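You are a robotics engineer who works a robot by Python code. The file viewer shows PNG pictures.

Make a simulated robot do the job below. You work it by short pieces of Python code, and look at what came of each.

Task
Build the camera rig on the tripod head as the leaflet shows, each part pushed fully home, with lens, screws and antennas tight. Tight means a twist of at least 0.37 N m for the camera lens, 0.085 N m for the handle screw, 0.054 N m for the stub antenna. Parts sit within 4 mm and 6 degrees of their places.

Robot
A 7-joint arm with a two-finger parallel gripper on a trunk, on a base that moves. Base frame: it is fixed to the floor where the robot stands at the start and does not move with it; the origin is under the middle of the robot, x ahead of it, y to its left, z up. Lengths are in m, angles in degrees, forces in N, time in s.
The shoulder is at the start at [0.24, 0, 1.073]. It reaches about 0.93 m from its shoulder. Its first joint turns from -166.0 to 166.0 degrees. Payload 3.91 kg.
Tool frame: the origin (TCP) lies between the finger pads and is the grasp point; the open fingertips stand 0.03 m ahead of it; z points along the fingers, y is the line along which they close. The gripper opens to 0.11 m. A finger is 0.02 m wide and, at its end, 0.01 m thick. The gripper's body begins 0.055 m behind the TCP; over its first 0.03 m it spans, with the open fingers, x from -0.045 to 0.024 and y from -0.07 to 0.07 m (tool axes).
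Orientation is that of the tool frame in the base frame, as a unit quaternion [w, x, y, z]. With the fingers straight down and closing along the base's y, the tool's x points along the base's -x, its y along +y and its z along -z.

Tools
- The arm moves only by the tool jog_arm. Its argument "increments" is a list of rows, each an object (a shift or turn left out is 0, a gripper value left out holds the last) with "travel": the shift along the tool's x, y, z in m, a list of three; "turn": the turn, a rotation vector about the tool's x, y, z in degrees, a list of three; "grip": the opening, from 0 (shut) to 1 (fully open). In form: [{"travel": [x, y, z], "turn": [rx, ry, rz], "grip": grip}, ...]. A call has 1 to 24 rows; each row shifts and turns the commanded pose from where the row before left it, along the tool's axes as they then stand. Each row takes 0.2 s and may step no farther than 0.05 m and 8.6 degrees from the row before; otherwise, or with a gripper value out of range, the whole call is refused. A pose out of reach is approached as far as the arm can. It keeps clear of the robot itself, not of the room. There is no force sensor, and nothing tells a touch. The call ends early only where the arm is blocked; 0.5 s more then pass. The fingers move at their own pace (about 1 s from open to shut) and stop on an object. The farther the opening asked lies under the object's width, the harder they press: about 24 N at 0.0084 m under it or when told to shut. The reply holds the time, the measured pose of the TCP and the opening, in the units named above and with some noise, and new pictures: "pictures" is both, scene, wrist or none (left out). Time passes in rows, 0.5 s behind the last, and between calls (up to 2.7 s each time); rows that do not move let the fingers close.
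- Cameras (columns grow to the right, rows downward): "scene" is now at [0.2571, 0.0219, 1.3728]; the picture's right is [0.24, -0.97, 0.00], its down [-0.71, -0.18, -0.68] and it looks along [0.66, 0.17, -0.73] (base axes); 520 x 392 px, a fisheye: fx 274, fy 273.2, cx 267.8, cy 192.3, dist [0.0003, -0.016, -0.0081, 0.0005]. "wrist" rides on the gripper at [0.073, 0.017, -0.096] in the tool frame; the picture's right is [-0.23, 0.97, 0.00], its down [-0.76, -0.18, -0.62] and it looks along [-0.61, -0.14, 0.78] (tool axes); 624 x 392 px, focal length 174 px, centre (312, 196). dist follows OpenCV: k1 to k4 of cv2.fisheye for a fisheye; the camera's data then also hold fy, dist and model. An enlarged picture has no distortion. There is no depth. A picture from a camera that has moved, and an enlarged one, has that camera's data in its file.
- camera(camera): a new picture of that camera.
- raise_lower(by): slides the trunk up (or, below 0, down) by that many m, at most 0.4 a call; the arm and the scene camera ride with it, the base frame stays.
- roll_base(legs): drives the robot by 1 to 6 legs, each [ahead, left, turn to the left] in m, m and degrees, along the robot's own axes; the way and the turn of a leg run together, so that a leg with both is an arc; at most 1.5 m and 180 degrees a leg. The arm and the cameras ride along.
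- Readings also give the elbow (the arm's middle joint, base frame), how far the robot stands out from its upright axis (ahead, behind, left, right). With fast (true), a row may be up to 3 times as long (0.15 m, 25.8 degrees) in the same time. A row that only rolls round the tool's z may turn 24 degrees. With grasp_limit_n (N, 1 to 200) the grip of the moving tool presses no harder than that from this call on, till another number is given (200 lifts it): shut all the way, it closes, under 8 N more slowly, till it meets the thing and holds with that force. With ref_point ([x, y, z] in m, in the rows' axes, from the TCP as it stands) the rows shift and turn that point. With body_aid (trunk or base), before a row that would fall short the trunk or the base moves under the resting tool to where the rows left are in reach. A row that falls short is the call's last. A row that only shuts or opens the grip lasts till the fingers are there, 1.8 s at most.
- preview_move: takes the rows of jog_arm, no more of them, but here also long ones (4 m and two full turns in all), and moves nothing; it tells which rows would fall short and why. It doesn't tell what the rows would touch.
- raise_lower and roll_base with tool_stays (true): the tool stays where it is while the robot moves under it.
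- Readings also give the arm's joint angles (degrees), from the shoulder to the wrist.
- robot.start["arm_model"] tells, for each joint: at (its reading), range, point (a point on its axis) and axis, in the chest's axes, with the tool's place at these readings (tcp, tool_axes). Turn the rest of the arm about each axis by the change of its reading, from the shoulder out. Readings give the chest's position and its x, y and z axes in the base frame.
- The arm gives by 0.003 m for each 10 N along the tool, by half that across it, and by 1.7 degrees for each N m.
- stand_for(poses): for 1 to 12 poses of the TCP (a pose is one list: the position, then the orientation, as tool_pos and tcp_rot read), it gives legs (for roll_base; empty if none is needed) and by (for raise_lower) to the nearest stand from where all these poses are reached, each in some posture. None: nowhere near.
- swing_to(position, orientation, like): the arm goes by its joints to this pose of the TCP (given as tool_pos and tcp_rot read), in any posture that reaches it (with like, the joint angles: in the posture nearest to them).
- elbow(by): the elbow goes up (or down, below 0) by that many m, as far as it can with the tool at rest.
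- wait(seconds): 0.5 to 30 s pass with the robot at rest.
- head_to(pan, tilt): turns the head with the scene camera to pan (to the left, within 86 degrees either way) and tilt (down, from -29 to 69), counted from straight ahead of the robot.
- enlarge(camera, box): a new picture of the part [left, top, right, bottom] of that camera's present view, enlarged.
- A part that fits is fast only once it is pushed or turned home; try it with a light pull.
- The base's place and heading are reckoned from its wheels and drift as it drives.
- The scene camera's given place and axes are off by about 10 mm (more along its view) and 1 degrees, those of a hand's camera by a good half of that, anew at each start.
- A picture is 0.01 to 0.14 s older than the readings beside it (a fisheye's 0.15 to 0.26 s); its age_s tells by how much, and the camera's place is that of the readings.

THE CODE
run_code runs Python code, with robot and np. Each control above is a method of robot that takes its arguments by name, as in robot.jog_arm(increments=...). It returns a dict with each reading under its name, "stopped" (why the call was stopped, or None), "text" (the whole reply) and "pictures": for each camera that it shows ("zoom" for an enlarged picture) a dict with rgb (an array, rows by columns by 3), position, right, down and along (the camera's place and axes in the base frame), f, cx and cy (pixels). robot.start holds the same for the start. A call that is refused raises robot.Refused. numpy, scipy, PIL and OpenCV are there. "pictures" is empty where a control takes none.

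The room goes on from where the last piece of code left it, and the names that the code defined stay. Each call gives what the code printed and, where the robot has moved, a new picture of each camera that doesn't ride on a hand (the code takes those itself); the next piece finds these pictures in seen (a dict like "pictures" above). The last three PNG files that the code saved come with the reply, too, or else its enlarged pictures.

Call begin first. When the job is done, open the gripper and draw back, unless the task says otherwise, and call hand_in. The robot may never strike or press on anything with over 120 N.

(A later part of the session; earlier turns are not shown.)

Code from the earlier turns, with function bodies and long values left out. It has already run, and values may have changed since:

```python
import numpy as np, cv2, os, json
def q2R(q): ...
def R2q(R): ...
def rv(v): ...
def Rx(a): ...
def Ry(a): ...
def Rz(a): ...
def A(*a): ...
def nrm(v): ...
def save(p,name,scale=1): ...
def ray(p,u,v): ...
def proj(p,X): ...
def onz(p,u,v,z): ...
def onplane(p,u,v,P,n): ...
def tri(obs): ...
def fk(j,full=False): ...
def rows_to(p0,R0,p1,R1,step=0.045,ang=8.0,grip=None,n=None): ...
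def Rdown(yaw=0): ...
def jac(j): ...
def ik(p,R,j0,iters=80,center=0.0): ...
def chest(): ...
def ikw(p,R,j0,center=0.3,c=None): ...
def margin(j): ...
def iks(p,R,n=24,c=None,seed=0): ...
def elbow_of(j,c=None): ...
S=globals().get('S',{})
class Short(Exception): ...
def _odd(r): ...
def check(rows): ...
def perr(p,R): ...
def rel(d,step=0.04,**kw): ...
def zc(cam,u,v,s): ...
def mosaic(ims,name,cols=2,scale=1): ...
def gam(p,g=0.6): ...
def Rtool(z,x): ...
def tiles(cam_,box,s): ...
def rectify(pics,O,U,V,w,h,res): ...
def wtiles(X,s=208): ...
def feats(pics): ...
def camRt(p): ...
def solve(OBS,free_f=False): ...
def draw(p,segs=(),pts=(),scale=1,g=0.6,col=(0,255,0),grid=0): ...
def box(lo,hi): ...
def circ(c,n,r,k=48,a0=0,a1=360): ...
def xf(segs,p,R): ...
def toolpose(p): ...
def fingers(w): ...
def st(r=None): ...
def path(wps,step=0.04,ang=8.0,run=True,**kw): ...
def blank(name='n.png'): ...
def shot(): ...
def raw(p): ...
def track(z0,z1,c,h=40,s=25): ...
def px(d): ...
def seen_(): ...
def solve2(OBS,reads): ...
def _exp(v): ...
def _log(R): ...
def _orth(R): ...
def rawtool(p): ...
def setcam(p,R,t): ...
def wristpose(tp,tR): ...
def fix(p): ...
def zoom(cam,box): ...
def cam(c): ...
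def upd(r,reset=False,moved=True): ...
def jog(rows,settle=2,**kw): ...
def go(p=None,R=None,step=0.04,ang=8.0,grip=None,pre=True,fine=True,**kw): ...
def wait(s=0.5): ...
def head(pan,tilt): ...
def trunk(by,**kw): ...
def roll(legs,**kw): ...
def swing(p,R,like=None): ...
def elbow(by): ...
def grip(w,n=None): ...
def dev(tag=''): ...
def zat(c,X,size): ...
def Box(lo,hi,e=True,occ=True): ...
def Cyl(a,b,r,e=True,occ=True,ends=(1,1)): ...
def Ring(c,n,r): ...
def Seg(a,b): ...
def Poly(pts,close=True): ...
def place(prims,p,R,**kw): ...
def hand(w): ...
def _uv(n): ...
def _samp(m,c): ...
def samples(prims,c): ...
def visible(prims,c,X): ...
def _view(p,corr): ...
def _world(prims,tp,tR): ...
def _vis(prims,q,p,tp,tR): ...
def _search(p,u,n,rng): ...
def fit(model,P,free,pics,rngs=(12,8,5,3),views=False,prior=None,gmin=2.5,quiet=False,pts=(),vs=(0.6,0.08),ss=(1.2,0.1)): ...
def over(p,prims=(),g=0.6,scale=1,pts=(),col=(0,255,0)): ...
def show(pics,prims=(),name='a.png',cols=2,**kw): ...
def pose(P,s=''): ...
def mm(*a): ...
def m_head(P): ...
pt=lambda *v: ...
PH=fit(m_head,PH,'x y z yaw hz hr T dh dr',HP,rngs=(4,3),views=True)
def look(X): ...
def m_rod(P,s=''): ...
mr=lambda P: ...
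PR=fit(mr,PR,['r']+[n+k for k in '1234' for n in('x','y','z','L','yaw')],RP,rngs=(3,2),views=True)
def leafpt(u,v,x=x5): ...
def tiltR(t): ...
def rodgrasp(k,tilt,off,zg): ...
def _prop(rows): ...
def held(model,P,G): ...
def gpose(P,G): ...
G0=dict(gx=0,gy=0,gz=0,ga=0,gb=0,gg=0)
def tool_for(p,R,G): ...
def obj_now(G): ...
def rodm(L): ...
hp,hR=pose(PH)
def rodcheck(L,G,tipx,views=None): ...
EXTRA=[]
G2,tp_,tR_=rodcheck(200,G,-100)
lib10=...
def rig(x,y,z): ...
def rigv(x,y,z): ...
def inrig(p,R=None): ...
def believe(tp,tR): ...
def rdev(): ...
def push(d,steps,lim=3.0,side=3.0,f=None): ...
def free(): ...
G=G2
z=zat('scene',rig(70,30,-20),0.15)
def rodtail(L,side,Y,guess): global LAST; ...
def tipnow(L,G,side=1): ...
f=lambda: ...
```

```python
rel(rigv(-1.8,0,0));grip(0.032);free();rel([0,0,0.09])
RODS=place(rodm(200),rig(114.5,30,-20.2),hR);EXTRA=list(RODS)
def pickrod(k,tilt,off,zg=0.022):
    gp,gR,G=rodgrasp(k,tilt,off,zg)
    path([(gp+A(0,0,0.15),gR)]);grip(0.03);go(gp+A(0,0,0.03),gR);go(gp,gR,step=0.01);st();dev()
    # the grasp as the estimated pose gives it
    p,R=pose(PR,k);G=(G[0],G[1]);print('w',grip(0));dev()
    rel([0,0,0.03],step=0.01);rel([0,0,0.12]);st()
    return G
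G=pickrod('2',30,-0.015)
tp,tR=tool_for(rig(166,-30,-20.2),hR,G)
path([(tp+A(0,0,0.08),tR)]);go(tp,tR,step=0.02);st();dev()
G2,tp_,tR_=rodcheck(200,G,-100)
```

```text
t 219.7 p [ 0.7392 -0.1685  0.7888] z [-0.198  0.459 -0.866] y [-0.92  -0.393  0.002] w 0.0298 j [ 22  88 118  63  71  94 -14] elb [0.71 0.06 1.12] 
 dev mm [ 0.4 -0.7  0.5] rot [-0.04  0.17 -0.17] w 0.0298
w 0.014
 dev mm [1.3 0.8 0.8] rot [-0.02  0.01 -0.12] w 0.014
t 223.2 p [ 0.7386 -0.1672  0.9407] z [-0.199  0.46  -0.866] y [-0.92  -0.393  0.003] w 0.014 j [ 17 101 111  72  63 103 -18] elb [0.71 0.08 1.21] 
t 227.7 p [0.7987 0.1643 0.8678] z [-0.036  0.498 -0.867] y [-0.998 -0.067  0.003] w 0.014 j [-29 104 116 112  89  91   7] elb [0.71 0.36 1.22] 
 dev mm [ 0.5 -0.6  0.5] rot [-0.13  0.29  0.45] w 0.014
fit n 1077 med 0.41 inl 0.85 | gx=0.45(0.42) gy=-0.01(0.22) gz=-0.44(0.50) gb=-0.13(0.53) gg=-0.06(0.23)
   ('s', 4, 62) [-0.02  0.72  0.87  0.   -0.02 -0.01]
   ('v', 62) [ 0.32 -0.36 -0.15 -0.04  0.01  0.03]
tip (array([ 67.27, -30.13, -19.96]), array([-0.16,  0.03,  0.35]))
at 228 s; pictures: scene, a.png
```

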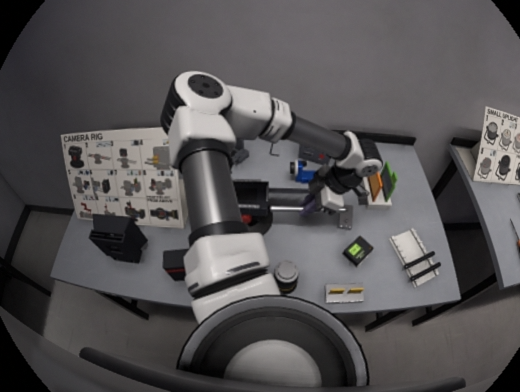

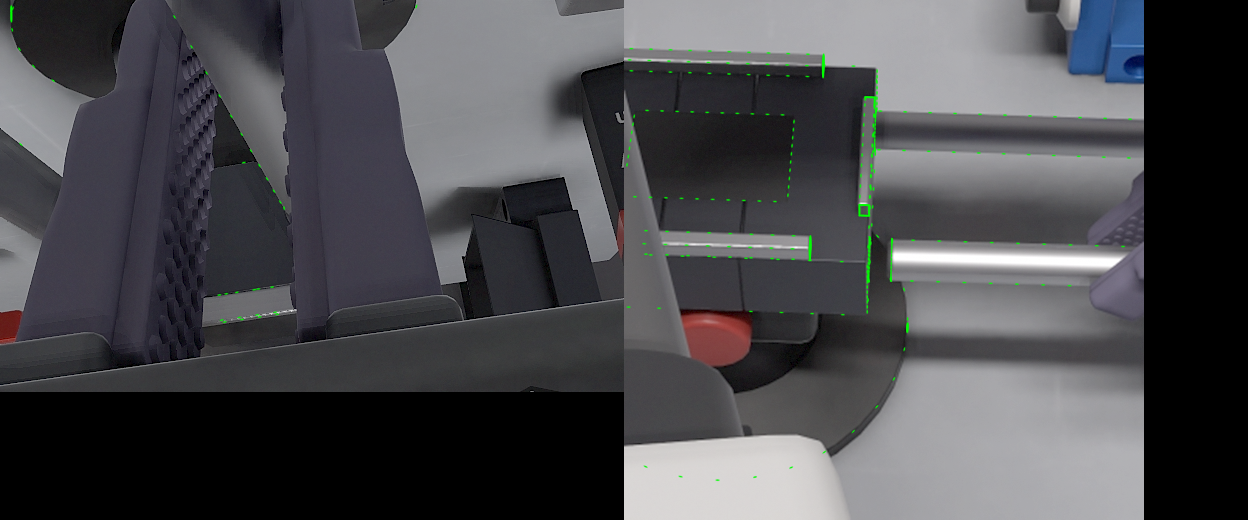

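```python
G=G2;believe(tp_,tR_);S['contact']=True
go(*tool_for(rig(163,-30,-20.2),hR,G),fine=False)
t,ok=push([-1,0,0],[3,2,3,5,10,10,8],lim=2.5)
if ok:
    f=lambda:(float(round(tipnow(200,G),1)),rodtail(200,1,-30,max(14,tipnow(200,G))))
    push([-1,0,0],[4,3,2,2,2,1],lim=3.5,f=f)
    show(*LAST)
```

```text
in 3.0 dev [-0.1 -0.8 -0.8] rot [-0.36  0.08 -0.11] w 0.014 
  in 5.0 dev [1.3 0.9 0.5] rot [-0.24  0.04 -0.06] w 0.014 
  in 8.0 dev [1.6 0.2 1.6] rot [-0.33  0.15 -0.09] w 0.014 
  in 13.0 dev [ 1.9 -0.4  0.9] rot [-0.33 -0.01  0.06] w 0.014 
  in 23.0 dev [ 0.9 -0.8  1.3] rot [-0.28  0.04 -0.03] w 0.014 
  in 33.0 dev [ 1.6 -0.   1.7] rot [-0.38  0.03 -0.09] w 0.014 
  in 41.0 dev [0.3 0.3 0.8] rot [-0.18 -0.02  0.  ] w 0.014 
  in 4.0 dev [0.6 1.3 1.4] rot [-0.37  0.06  0.04] w 0.014 (18.0, 15.84)
  in 7.0 dev [ 2.5 -0.7  1.3] rot [-0.28 -0.16 -0.05] w 0.014 (15.0, 13.96)
  in 9.0 dev [ 4.5 -0.6  1.3] rot [-0.31 -0.16 -0.04] w 0.014 (13.0, 14.36)
  stop: lag
at 237 s; pictures: scene, a.png
```

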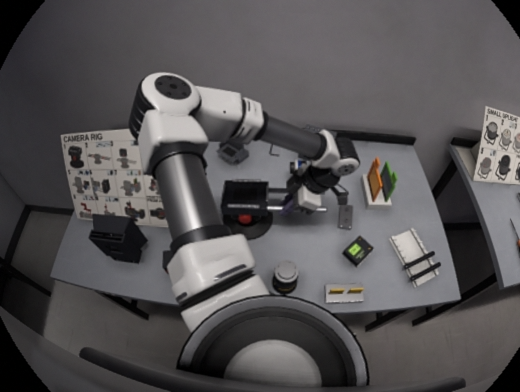

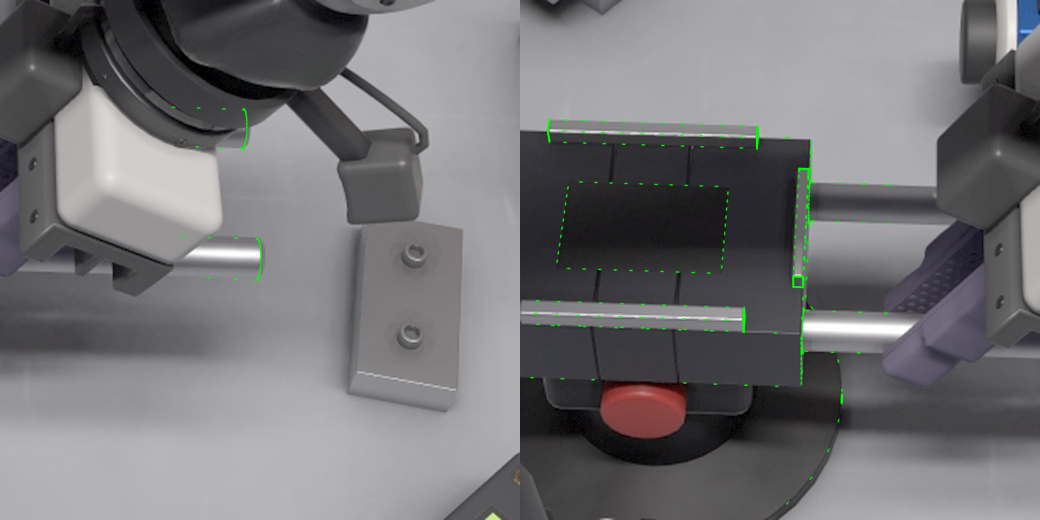

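```python
f=lambda:(float(round(tipnow(200,G),1)),rodtail(200,1,-30,14))
push([-1,0,0],[1.5],lim=9);t,_=push([1,0,0],[5,1.5],lim=2.5,f=f)
rel(rigv(-1.3,0,0));grip(0.032);free();rel([0,0,0.09])
RODS+=place(rodm(200),rig(114.5,-30,-20.2),hR);EXTRA=list(RODS)
G=pickrod('3',0,-0.003)
tp,tR=tool_for(rig(-124,-30,-20.2),hR,G)
path([(tp+A(0,-0.01,0.09),tR),(tp+A(0,0,0.05),tR)]);go(tp,tR,step=0.015);st();dev()
look(rig(-60,0,0))
G2,tp_,tR_=rodcheck(120,G,60)
```

```text
in 1.5 dev [ 6.  -0.8  1.3] rot [-0.28 -0.21 -0.12] w 0.014 
  in 5.0 dev [ 0.1 -0.6 -0. ] rot [-0.35 -0.03 -0.06] w 0.014 (16.5, 14.19)
  in 6.5 dev [-1.1  0.2  0.1] rot [-0.34  0.04 -0.03] w 0.014 (18.0, 14.25)
t 248.9 p [ 0.7026 -0.1843  0.7915] z [-0.001  0.    -1.   ] y [-0.919 -0.394  0.   ] w 0.0297 j [  6  89 110  96  93  70 -35] elb [0.74 0.15 1.12] 
 dev mm [-0.   1.1 -0.5] rot [ 0.04  0.06 -0.04] w 0.0297
w 0.0138
 dev mm [-0.1  0.7 -0.2] rot [ 0.01  0.02 -0.02] w 0.0138
t 253.1 p [ 0.7023 -0.1834  0.9424] z [-0.003 -0.    -1.   ] y [-0.919 -0.393  0.003] w 0.0138 j [  2  98  98 100  83  81 -35] elb [0.74 0.17 1.2 ] 
t 259.4 p [0.7804 0.4528 0.871 ] z [-0.002 -0.001 -1.   ] y [-0.998 -0.06   0.002] w 0.0138 j [-85  92 102 111  92  78  60] elb [0.45 0.57 1.16] 
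 dev mm [ 0.2 -0.6  1.1] rot [-0.08  0.18 -0.23] w 0.0138
fit n 1220 med 0.42 inl 0.91 | gx=0.13(0.12) gy=-0.13(0.19) gz=-0.72(0.53) gb=0.61(0.51) gg=-0.06(0.20)
   ('s', 5, 87) [-0.49 -0.04  1.99 -0.02  0.01 -0.01]
   ('v', 87) [ 0.41 -0.23  0.24 -0.02 -0.   -0.03]
tip (array([-63.34, -29.58, -18.09]), array([-0.11, -0.68, -0.11]))
at 261 s; pictures: scene, a.png
```

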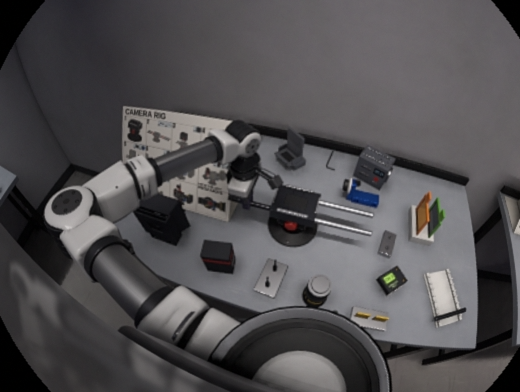

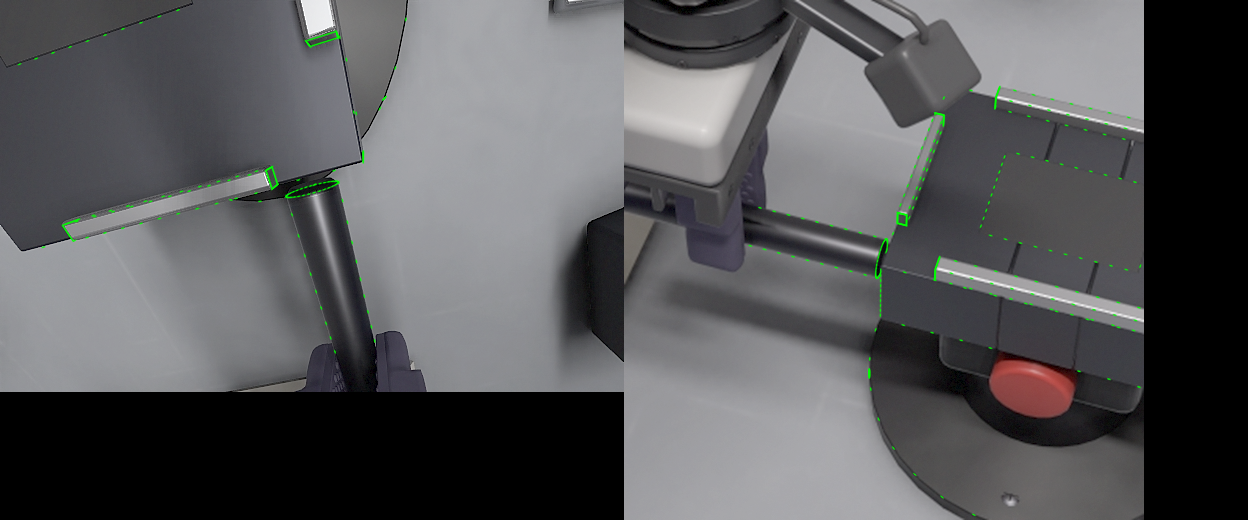

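```python
def rodcheck(L,G,tipx,sh=True):
    c,R=obj_now(G);tip=c+R@mm(tipx,0,0)
    ZZ=[zat('wrist',tip,0.10),zat('wrist',c,0.2),zat('scene',tip,0.11),zat('scene',tip,0.26)]
    f=lambda P:held(rodm(L),P,G)+m_head(PH)+EXTRA
    PG=fit(f,G0,'gx gy gz gb gg',ZZ,rngs=(8,5,3),views=True,prior=dict(gx=1,gy=.3,gz=1.2,gb=.3,gg=.3),ss=(2,0.1))
    _,tp,tR=_view(ZZ[0],PG['_corr']);G2=gpose(PG,G);c=tp+tR@G2[0];R=tR@G2[1]
    print('tip',inrig(c+R@mm(tipx,0,0),R))
    if sh: show([ZZ[0],ZZ[2]],f(PG))
    return G2,tp,tR
G2,tp_,tR_=rodcheck(120,G,60,False)
G=G2;believe(tp_,tR_);S['contact']=True
go(*tool_for(rig(-122.5,-30,-20.2),hR,G),fine=False)
G2,tp_,tR_=rodcheck(120,G,60,False)
t,ok=push([1,0,0],[2.5,2,3,5,10,10,8],lim=2.5)
if ok: push([1,0,0],[4,3,2,2,1],lim=3.5)
show([zat('scene',rig(-90,-30,-20),0.15)],held(rodm(120),G0,G)+m_head(PH))
```

```text
fit n 1220 med 0.43 inl 0.91 | gx=0.08(0.12) gy=-0.11(0.19) gz=-0.94(0.53) gb=0.12(0.27) gg=-0.11(0.20)
   ('s', 5, 87) [-0.45 -0.06  1.96 -0.02  0.01 -0.  ]
   ('v', 87) [ 0.42 -0.23  0.24 -0.02 -0.   -0.03]
tip (array([-63.39, -29.53, -18.41]), array([-0.11, -0.18, -0.06]))
fit n 1254 med 0.42 inl 0.87 | gx=0.19(0.12) gy=0.01(0.19) gz=-0.96(0.55) gb=0.11(0.27) gg=-0.04(0.20)
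   ('s', 5, 88) [-0.57 -0.15  2.24 -0.02  0.01  0.01]
   ('v', 88) [-0.7   0.11  0.27 -0.01 -0.03 -0.02]
tip (array([-62.46, -30.66, -18.85]), array([ 0.03, -0.11,  0.02]))
  in 2.5 dev [-0.2 -0.1 -0.1] rot [ 0.34 -0.06 -0.15] w 0.0138 
  in 4.5 dev [ 0.7 -0.4  0.7] rot [ 0.31  0.09 -0.06] w 0.0138 
  in 7.5 dev [-0.6 -1.5 -0.7] rot [ 0.35 -0.02 -0.06] w 0.0138 
  in 12.5 dev [ 0.7 -0.8 -0. ] rot [ 0.37 -0.06  0.08] w 0.0138 
  in 22.5 dev [-0.1 -0.9 -0.5] rot [ 0.4  -0.05 -0.08] w 0.0138 
  in 32.5 dev [ 0.1 -1.  -0.4] rot [ 0.39 -0.03 -0.11] w 0.0138 
  in 40.5 dev [ 0.4 -0.6 -0.7] rot [ 0.47  0.08 -0.06] w 0.0138 
  in 4.0 dev [-0.  -0.4 -0.1] rot [ 0.39  0.01 -0.09] w 0.0138 
  in 7.0 dev [-1.1 -0.6  0.2] rot [ 0.51 -0.03  0.01] w 0.0138 
  in 9.0 dev [-3.2 -0.7  0.2] rot [ 0.54 -0.03  0.03] w 0.0138 
  in 11.0 dev [-4.8 -0.5  0.1] rot [0.33 0.48 0.24] w 0.0138 
  stop: lag
at 271 s; pictures: scene, a.png
```

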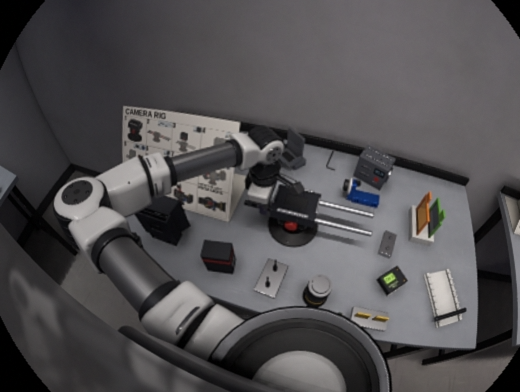

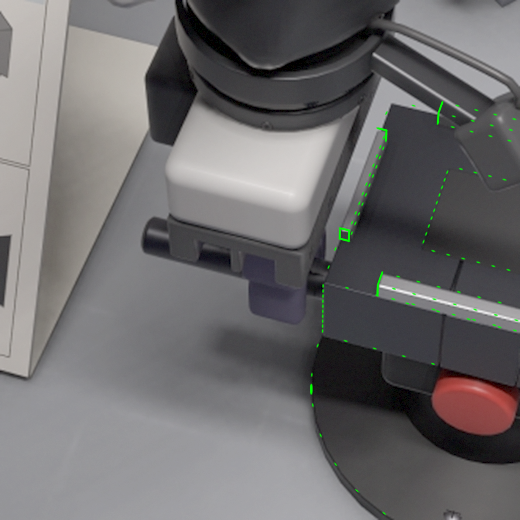

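```python
f=lambda:rodtail(120,-1,-30,-15)
print(f());t,_=push([-1,0,0],[4.5,2],lim=2.5,f=f)
rel(rigv(1.7,0,0));grip(0.032);free();rel([0,0,0.10])
RODS+=place(rodm(120),rig(-75,-30,-20.2),hR);EXTRA=list(RODS)
G=pickrod('4',0,-0.003);G=(G[0]+A(0,0,-0.001),G[1])
tp,tR=tool_for(rig(-122.3,30,-20.2),hR,G)
path([(tp+A(0,-0.015,0.09),tR)]);go(tp+A(0,0,0.07),tR,step=0.015);go(tp+A(0,0,0.062),tR);st();dev()
G2,tp_,tR_=rodcheck(120,G,60)
z=zat('scene',rig(-183,30,35),0.1);z2=zat('wrist',rig(-183,30,35),0.1);show([z,z2],held(rodm(120),G0,G),name='b.png')
```

```text
-15.0
  in 4.5 dev [-0.3 -0.5 -0. ] rot [0.25 0.39 0.18] w 0.0138 -15.0
  in 6.5 dev [ 1.9 -0.7  0.4] rot [0.36 0.26 0.25] w 0.0138 -15.0
t 283.7 p [ 0.6656 -0.2009  0.7914] z [-0.001 -0.001 -1.   ] y [-0.919 -0.394  0.001] w 0.03 j [  9  88 110  97  94  70 -41] elb [0.74 0.13 1.12] 
 dev mm [-0.8 -1.1 -0.4] rot [-0.1   0.11 -0.03] w 0.03
w 0.0138
 dev mm [-1.  -0.1 -1. ] rot [ 0.51  0.21 -0.04] w 0.0138
t 287.1 p [ 0.6633 -0.2022  0.9411] z [-0.004  0.004 -1.   ] y [-0.919 -0.394  0.002] w 0.0138 j [  6  99  98 102  82  81 -40] elb [0.74 0.15 1.2 ] 
t 293.9 p [0.8401 0.455  0.9312] z [-0.002 -0.001 -1.   ] y [-0.998 -0.063  0.002] w 0.0138 j [-77  97  97 101  84  82  63] elb [0.5  0.56 1.19] 
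 dev mm [-0.8 -0.1 -1.3] rot [-0.1   0.19  0.02] w 0.0138
fit n 1358 med 0.48 inl 0.86 | gx=-0.50(0.15) gy=-0.08(0.19) gz=0.00(0.55) gb=-0.00(0.26) gg=0.01(0.19)
   ('s', 5, 114) [ 0.41 -0.17  0.67  0.01  0.    0.01]
   ('v', 114) [-0.96 -0.3   0.36 -0.03  0.04  0.02]
tip (array([-62.53,  28.83,  41.85]), array([-0.15, -0.08,  0.02]))
at 294 s; pictures: scene, a.png, b.png
```

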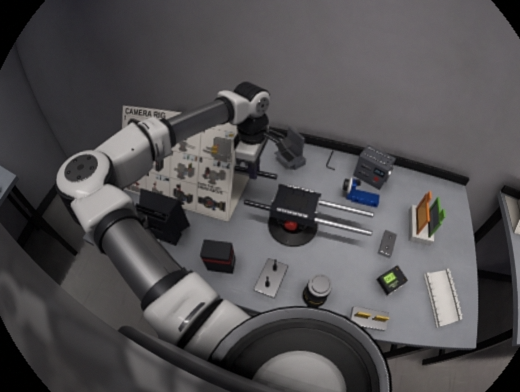

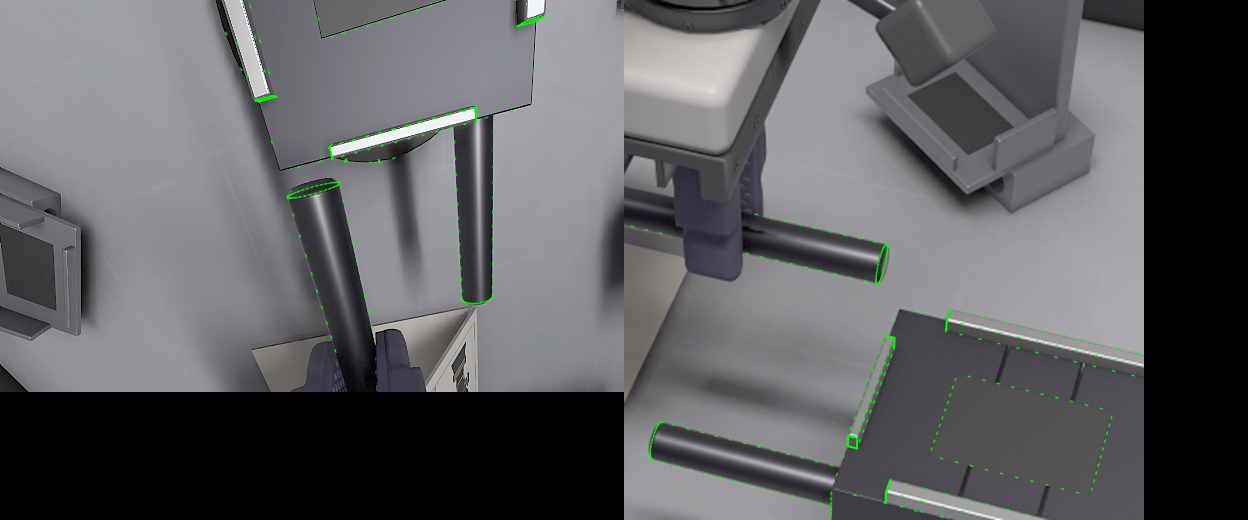

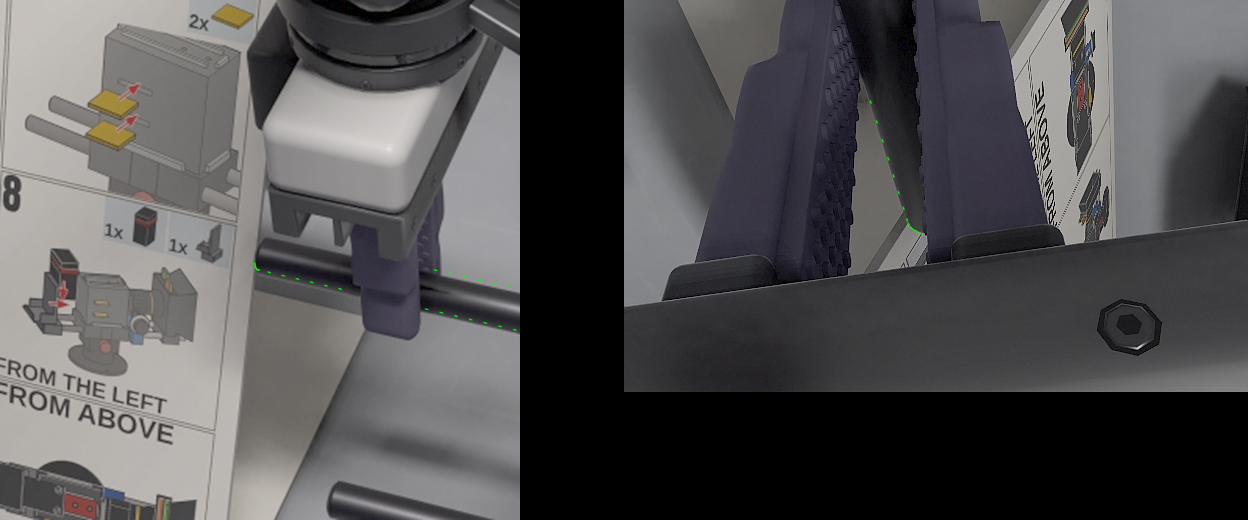

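```python
G=G2;believe(tp_,tR_)
path([tool_for(rig(*v),hR,G) for v in [(-112,41,42),(-112,41,15),(-123.2,41,15),(-123.2,41,-20),(-123,30,-20.2)]],step=0.01)
G2,tp_,tR_=rodcheck(120,G,60,False)
G=G2;believe(tp_,tR_);S['contact']=True
go(*tool_for(rig(-122,30,-20.2),hR,G),fine=False)
t,ok=push([1,0,0],[2,2,3,5,10,10,8],lim=2.5)
if ok: push([1,0,0],[4,3,2,2,1],lim=3.7)
show([zat('scene',rig(-90,30,-20),0.15)],held(rodm(120),G0,G)+m_head(PH))
```

```text
fit n 1303 med 0.46 inl 0.9 | gx=0.09(0.13) gy=-0.05(0.19) gz=0.75(0.53) gb=0.03(0.27) gg=-0.05(0.20)
   ('s', 5, 115) [-0.98 -0.16  2.45 -0.01  0.01 -0.01]
   ('v', 115) [ 0.36 -0.06  0.12 -0.01  0.01  0.05]
tip (array([-63.05,  30.7 , -21.58]), array([-0.17, -0.09,  0.09]))
  in 2.0 dev [ 0.  -0.9 -0.5] rot [ 0.31  0.06 -0.01] w 0.0138 
  in 4.0 dev [-0.5 -0.2 -1.2] rot [0.36 0.19 0.1 ] w 0.0138 
  in 7.0 dev [-0.6 -0.5 -0.9] rot [0.2  0.02 0.08] w 0.0138 
  in 12.0 dev [-0.3 -1.4 -0.5] rot [0.27 0.09 0.13] w 0.0138 
  in 22.0 dev [-0.6 -0.9 -1.8] rot [0.36 0.09 0.12] w 0.0138 
  in 32.0 dev [ 0.6  0.3 -0. ] rot [0.21 0.25 0.02] w 0.0138 
  in 40.0 dev [ 0.   0.6 -0.5] rot [ 0.33  0.05 -0.05] w 0.0138 
  in 4.0 dev [ 0.4 -0.2 -0.4] rot [0.33 0.3  0.08] w 0.0138 
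  in 7.0 dev [-0.1 -1.  -0.6] rot [0.36 0.12 0.05] w 0.0138 
  in 9.0 dev [-2.1 -0.3 -0.5] rot [ 0.23  0.45 -0.02] w 0.0138 
  in 11.0 dev [-4.2 -0.4 -0.5] rot [0.28 0.46 0.03] w 0.0138 
  stop: lag
at 307 s; pictures: scene, a.png
```

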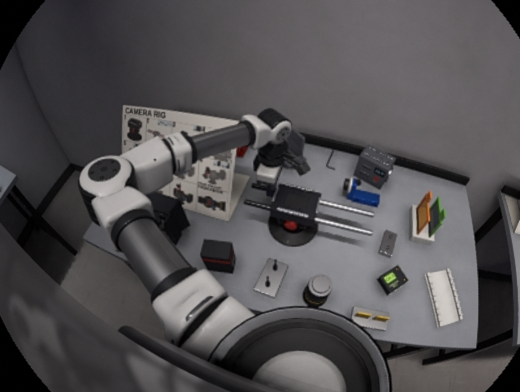

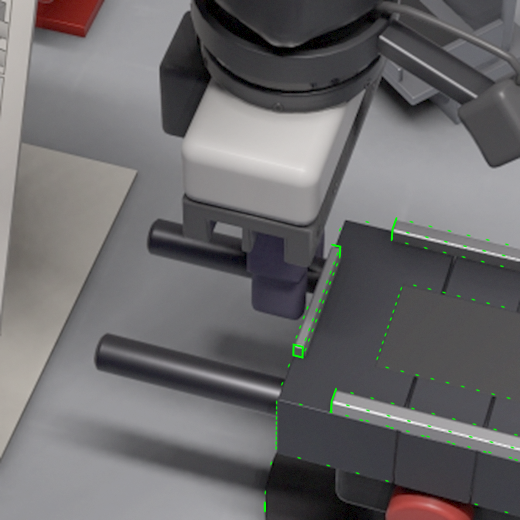

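```python
push([1,0,0],[1],lim=9);t,_=push([-1,0,0],[5,2],lim=2.5)
rel(rigv(1.7,0,0));grip(0.032);free();rel([0,0,0.10])
RODS+=place(rodm(120),rig(-75,30,-20.2),hR);EXTRA=list(RODS)
go(rig(-75,0,110),hR@tiltR(0));ZA=[zat('wrist',rig(-90,0,-20),0.12)]
go(rig(150,0,130),hR@tiltR(0));ZA+=[zat('wrist',rig(170,0,-20),0.14),zat('wrist',rig(50,0,-20),0.14)]
def f(P): return m_head(PH)+sum([place(rodm(L),rig(P[k],Y,-20.2),hR) for k,L,Y in[('a',200,30),('b',200,-30),('c',120,30),('d',120,-30)]],[])
P=fit(f,dict(a=115,b=115,c=-75,d=-75),'a b c d',ZA,rngs=(8,5,3),views=True)
show(ZA[:2],f(P))
path([(A(0.75,0.1,1.02),Rdown(130)),(A(0.66,-0.02,0.98),Rtool([-0.3,0.2,-0.9],[1,-0.5,0]))]);st()
save(gam(S['pic']),'b.png',1.5)
```

```text
in 1.0 dev [-5.2 -0.3 -0.5] rot [0.32 0.46 0.04] w 0.0138 
  in 5.0 dev [-0.1 -0.4 -0.5] rot [0.34 0.41 0.04] w 0.0138 
  in 7.0 dev [ 1.5 -0.3 -1.6] rot [ 0.32  0.15 -0.08] w 0.0138 
fit n 537 med 0.29 inl 0.92 | a=115.02(0.31) b=116.34(0.31) c=-75.07(0.42) d=-76.34(6.68)
   ('v', 133) [ 0.14  0.46  0.12  0.02 -0.01 -0.01]
   ('v', 135) [ 1.   -0.53 -0.18 -0.03 -0.01  0.  ]
t 317.9 p [ 0.6627 -0.0173  0.979 ] z [-0.303  0.209 -0.93 ] y [-0.446 -0.894 -0.056] w 0.032 j [-18 106  96 116  60  89 -68] elb [0.73 0.3  1.24]
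at 318 s; pictures: scene, a.png, b.png
```

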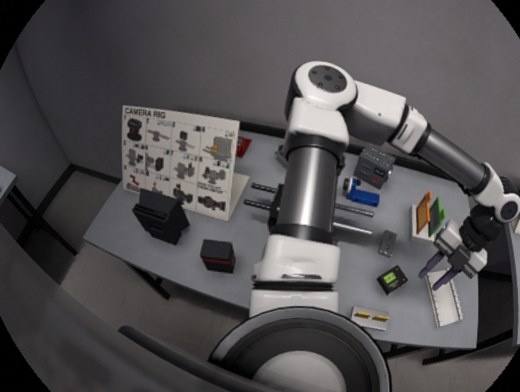

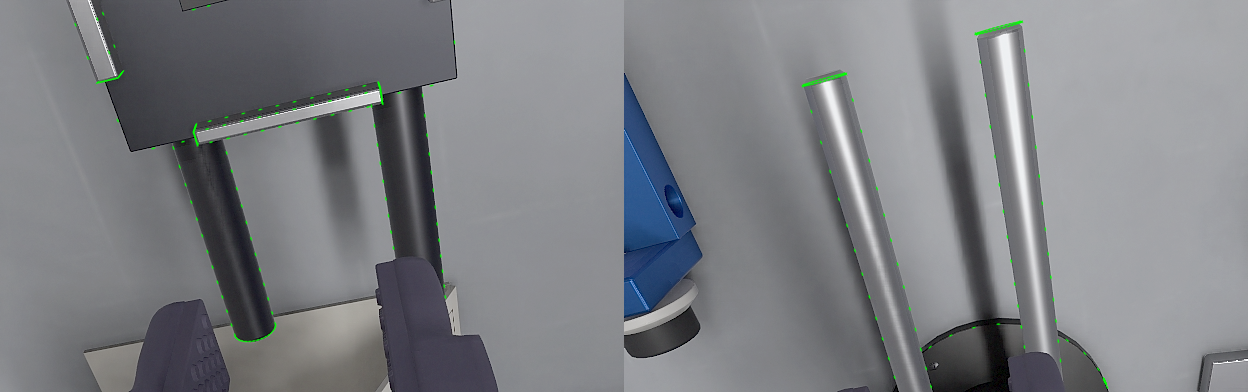

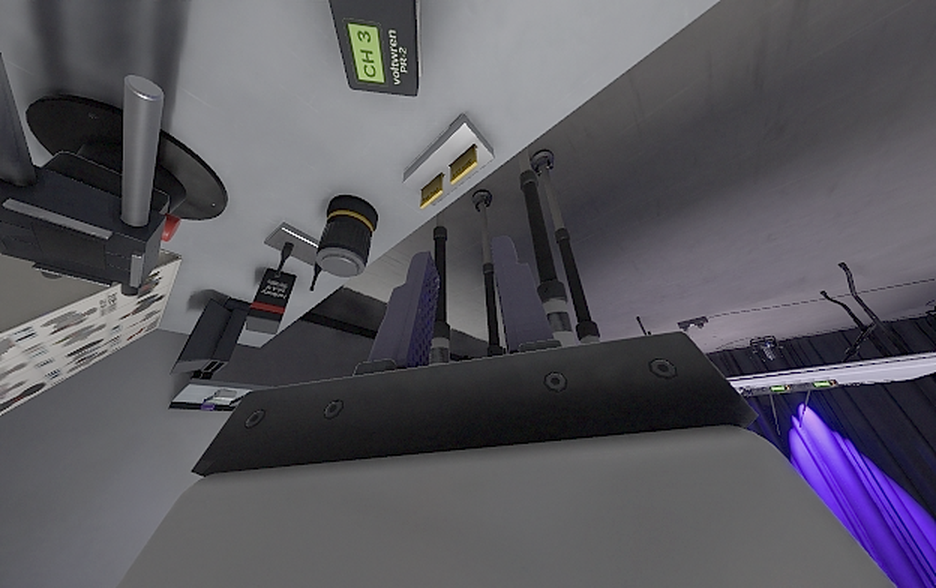

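```python
for zz in ([-0.6,0.5,-0.6],[-0.45,0.5,-0.7]):
    try: path([(A(0.62,-0.08,0.95),Rtool(zz,[1,-0.5,0]))]);st();break
    except Short as e: print(e)
p=S['pic'];b=A(0.146,0.222,0)
segs=[circ(b+A(0,0,z),[0,0,1],r) for z,r in[(0.75,0.2),(0.75,0.3),(0,0.34)]]
save(draw(p,segs,scale=2),'b.png')
```

```text
t 319.5 p [ 0.6193 -0.0821  0.951 ] z [-0.614  0.506 -0.606] y [-0.431 -0.858 -0.279] w 0.032 j [  4  97 107  93  41 105 -75] elb [0.74 0.16 1.18]
at 319 s; pictures: scene, b.png
```

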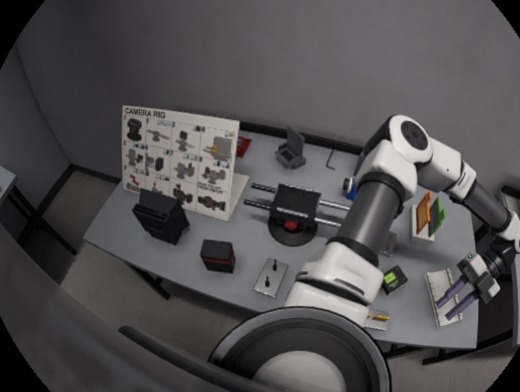

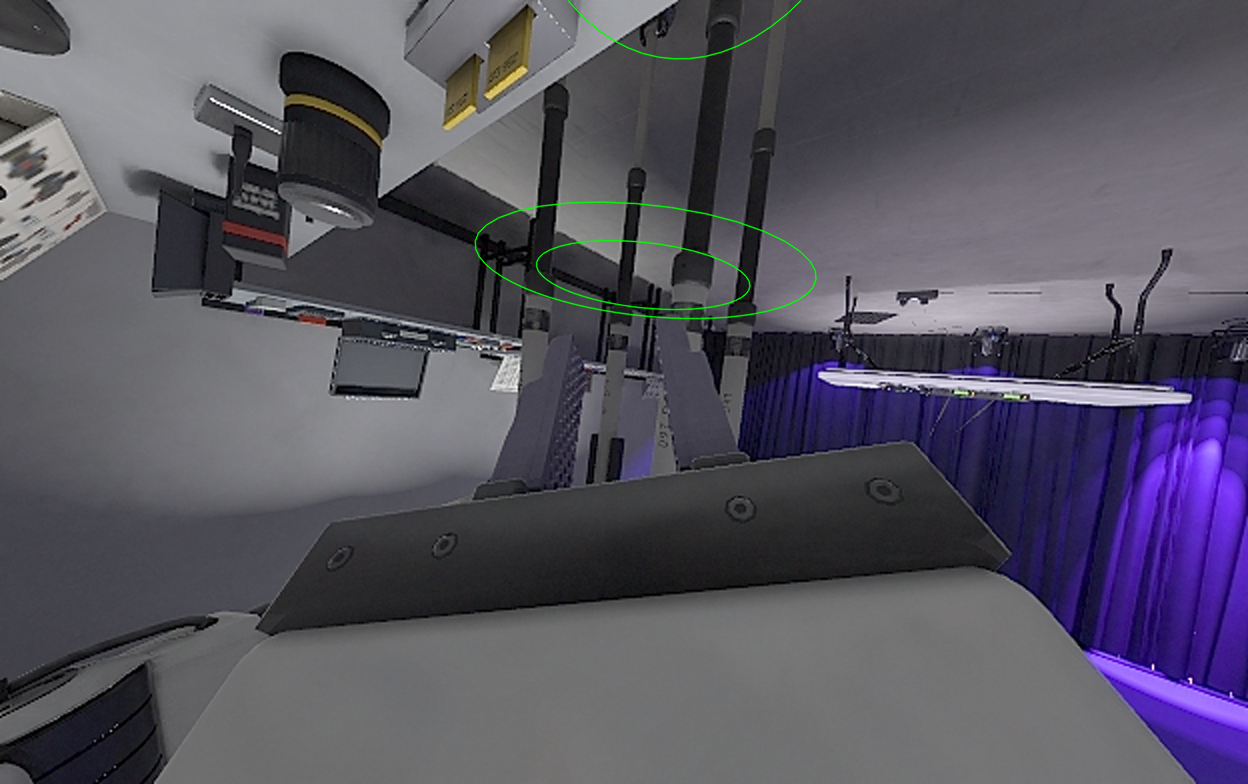

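```python
pw=robot.start['pictures']['wrist']
print(onz(pw,209,22,0.06),onz(pw,278,4,0.06))
p1=S['pic']
go(A(0.66,0.02,0.95));p2=S['pic'];save(gam(p2),'b.png',1.5)
for u,v in[(440,160),(640,22)]: print('edge',onz(p1,u/2,v/2,0.75))
for u,v in[(694,262),(556,95),(725,10)]:
    o,d=ray(p1,u/2,v/2);print(o,d)
```

```text
[ 0.119  -0.1497  0.06  ] [0.1377 0.1674 0.06  ]
edge [0.5472 0.2109 0.75  ]
edge [ 0.5658 -0.031   0.75  ]
[ 0.7195 -0.1516  0.9481] [-0.8508  0.3982 -0.3429]
[ 0.7195 -0.1516  0.9481] [-0.5132  0.6088 -0.605 ]
[ 0.7195 -0.1516  0.9481] [-0.6221  0.288  -0.7281]
at 321 s; pictures: scene, b.png
```

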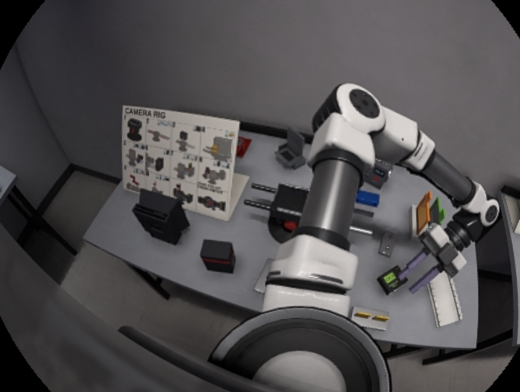

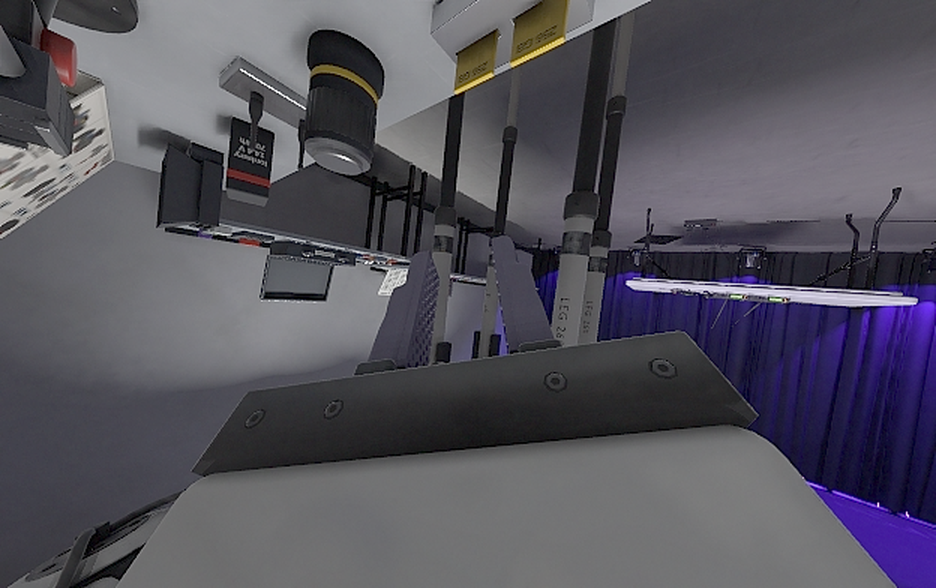

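```python
path([(A(0.70,0.05,1.03),Rdown(110))])
roll([[0.11,-0.02,0]]);st()
def rodsm():
    hp,hR=pose(PH)
    return sum([place(rodm(L),rig(X,Y,-20.2),hR) for X,L,Y in[(115,200,30),(115,200,-30),(-75,120,30),(-75,120,-30)]],[])
def m_rig(P):
    m=sum([place(rodm(L),mm(X,Y,-20.2),np.eye(3)) for X,L,Y in[(115,200,30),(115,200,-30),(-75,120,30),(-75,120,-30)]],[])+ON
    return m_head(P)+place(m,*pose(P))
ON=[]
go(rig(60,0,150),hR@tiltR(0));Z=[zat('wrist',rig(20,0,-10),0.2)]
PHo=dict(PH)
PH=fit(m_rig,PH,'x y z yaw',Z,rngs=(25,15,8,4,3),prior=dict(z=1));hp,hR=pose(PH)
go(A(1.02,0.13,1.0),Rdown(0));st()
look(A(1.1,0.12,0.8))
CP=[zat('wrist',A(1.1,0.12,0.81),0.17),zat('scene',A(1.1,0.12,0.81),0.22)]
show(Z+CP,m_rig(PH));save(gam(S['pic']),'b.png')
```

```text
None []
base [0.2552, 0.1971, 0.1]
t 326.6 p [0.8108 0.0314 1.0296] z [ 0.006  0.005 -1.   ] y [-0.94  -0.342 -0.007] w 0.032 j [-39 104  81 130  74  88 -22] elb [0.79 0.39 1.24] 
fit n 461 med 0.43 inl 0.94 | x=817.54(0.11) y=328.19(0.19) z=868.11(0.45) yaw=-86.38(0.11)
t 333.7 p [1.0197 0.1301 1.0006] z [ 0.002 -0.002 -1.   ] y [ 0.001  1.    -0.002] w 0.032 j [-41  90  83  97  89  97 124] elb [0.79 0.41 1.16]
at 336 s; pictures: scene, a.png, b.png
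```

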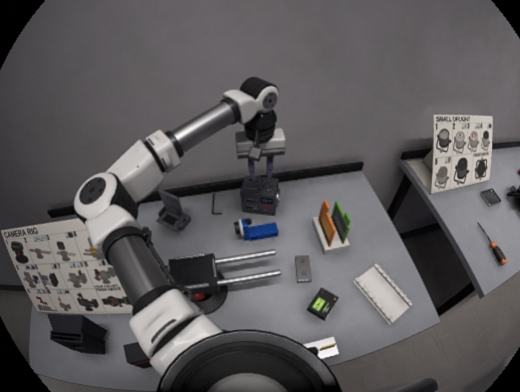

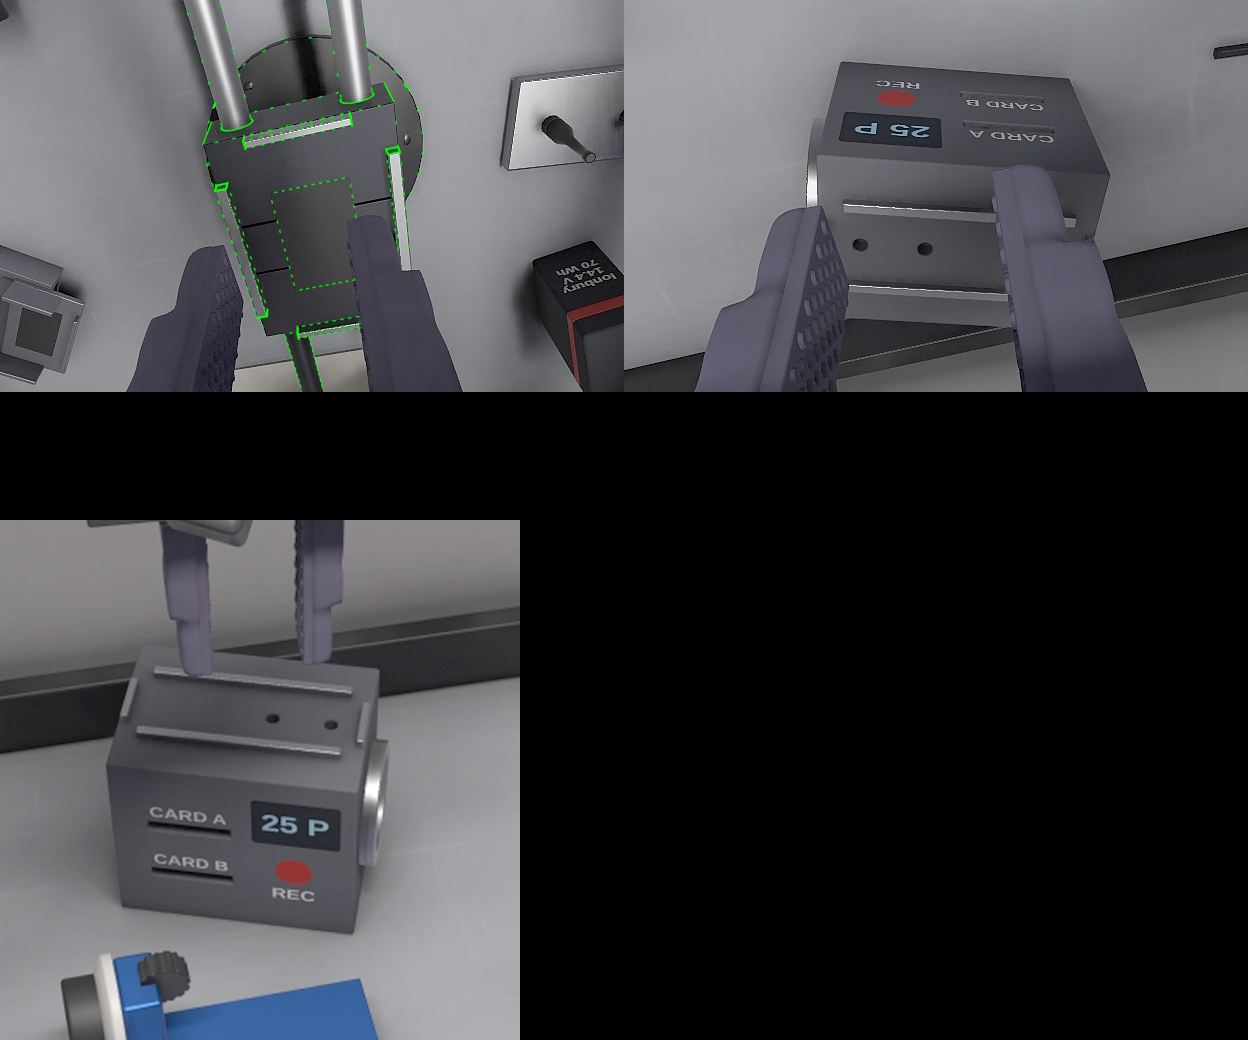

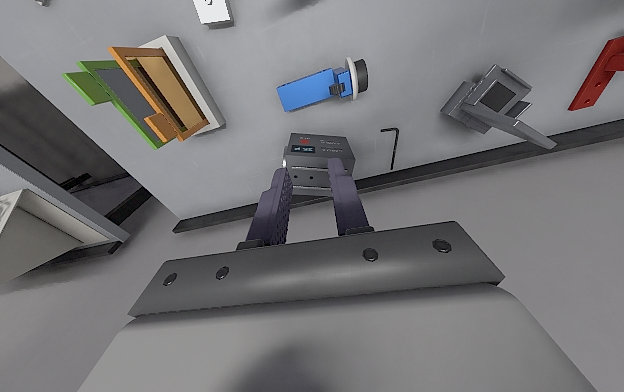

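```python
grip(0.11);CP[0]=zat('wrist',A(1.1,0.12,0.81),0.15)
go(A(1.07,0.035,0.96),Rdown(75));st()
CP.append(zat('wrist',A(1.1,0.10,0.81),0.15))
go(A(1.055,0.0,0.90),Rdown(72));st()
CP.append(zat('wrist',A(1.085,0.07,0.80),0.09))
show([CP[0],CP[2],CP[3]])
```

```text
t 340.3 p [1.0695 0.0342 0.9604] z [-0.002  0.    -1.   ] y [-0.966  0.258  0.002] w 0.1098 j [-24  88  86  80  93  93  49] elb [0.84 0.31 1.15] 
t 341.9 p [ 1.0547 -0.      0.9002] z [ 0.002 -0.002 -1.   ] y [-0.95   0.311 -0.003] w 0.1098 j [-21  84  90  81  96  89  48] elb [0.85 0.29 1.12]
at 342 s; pictures: scene, a.png
```

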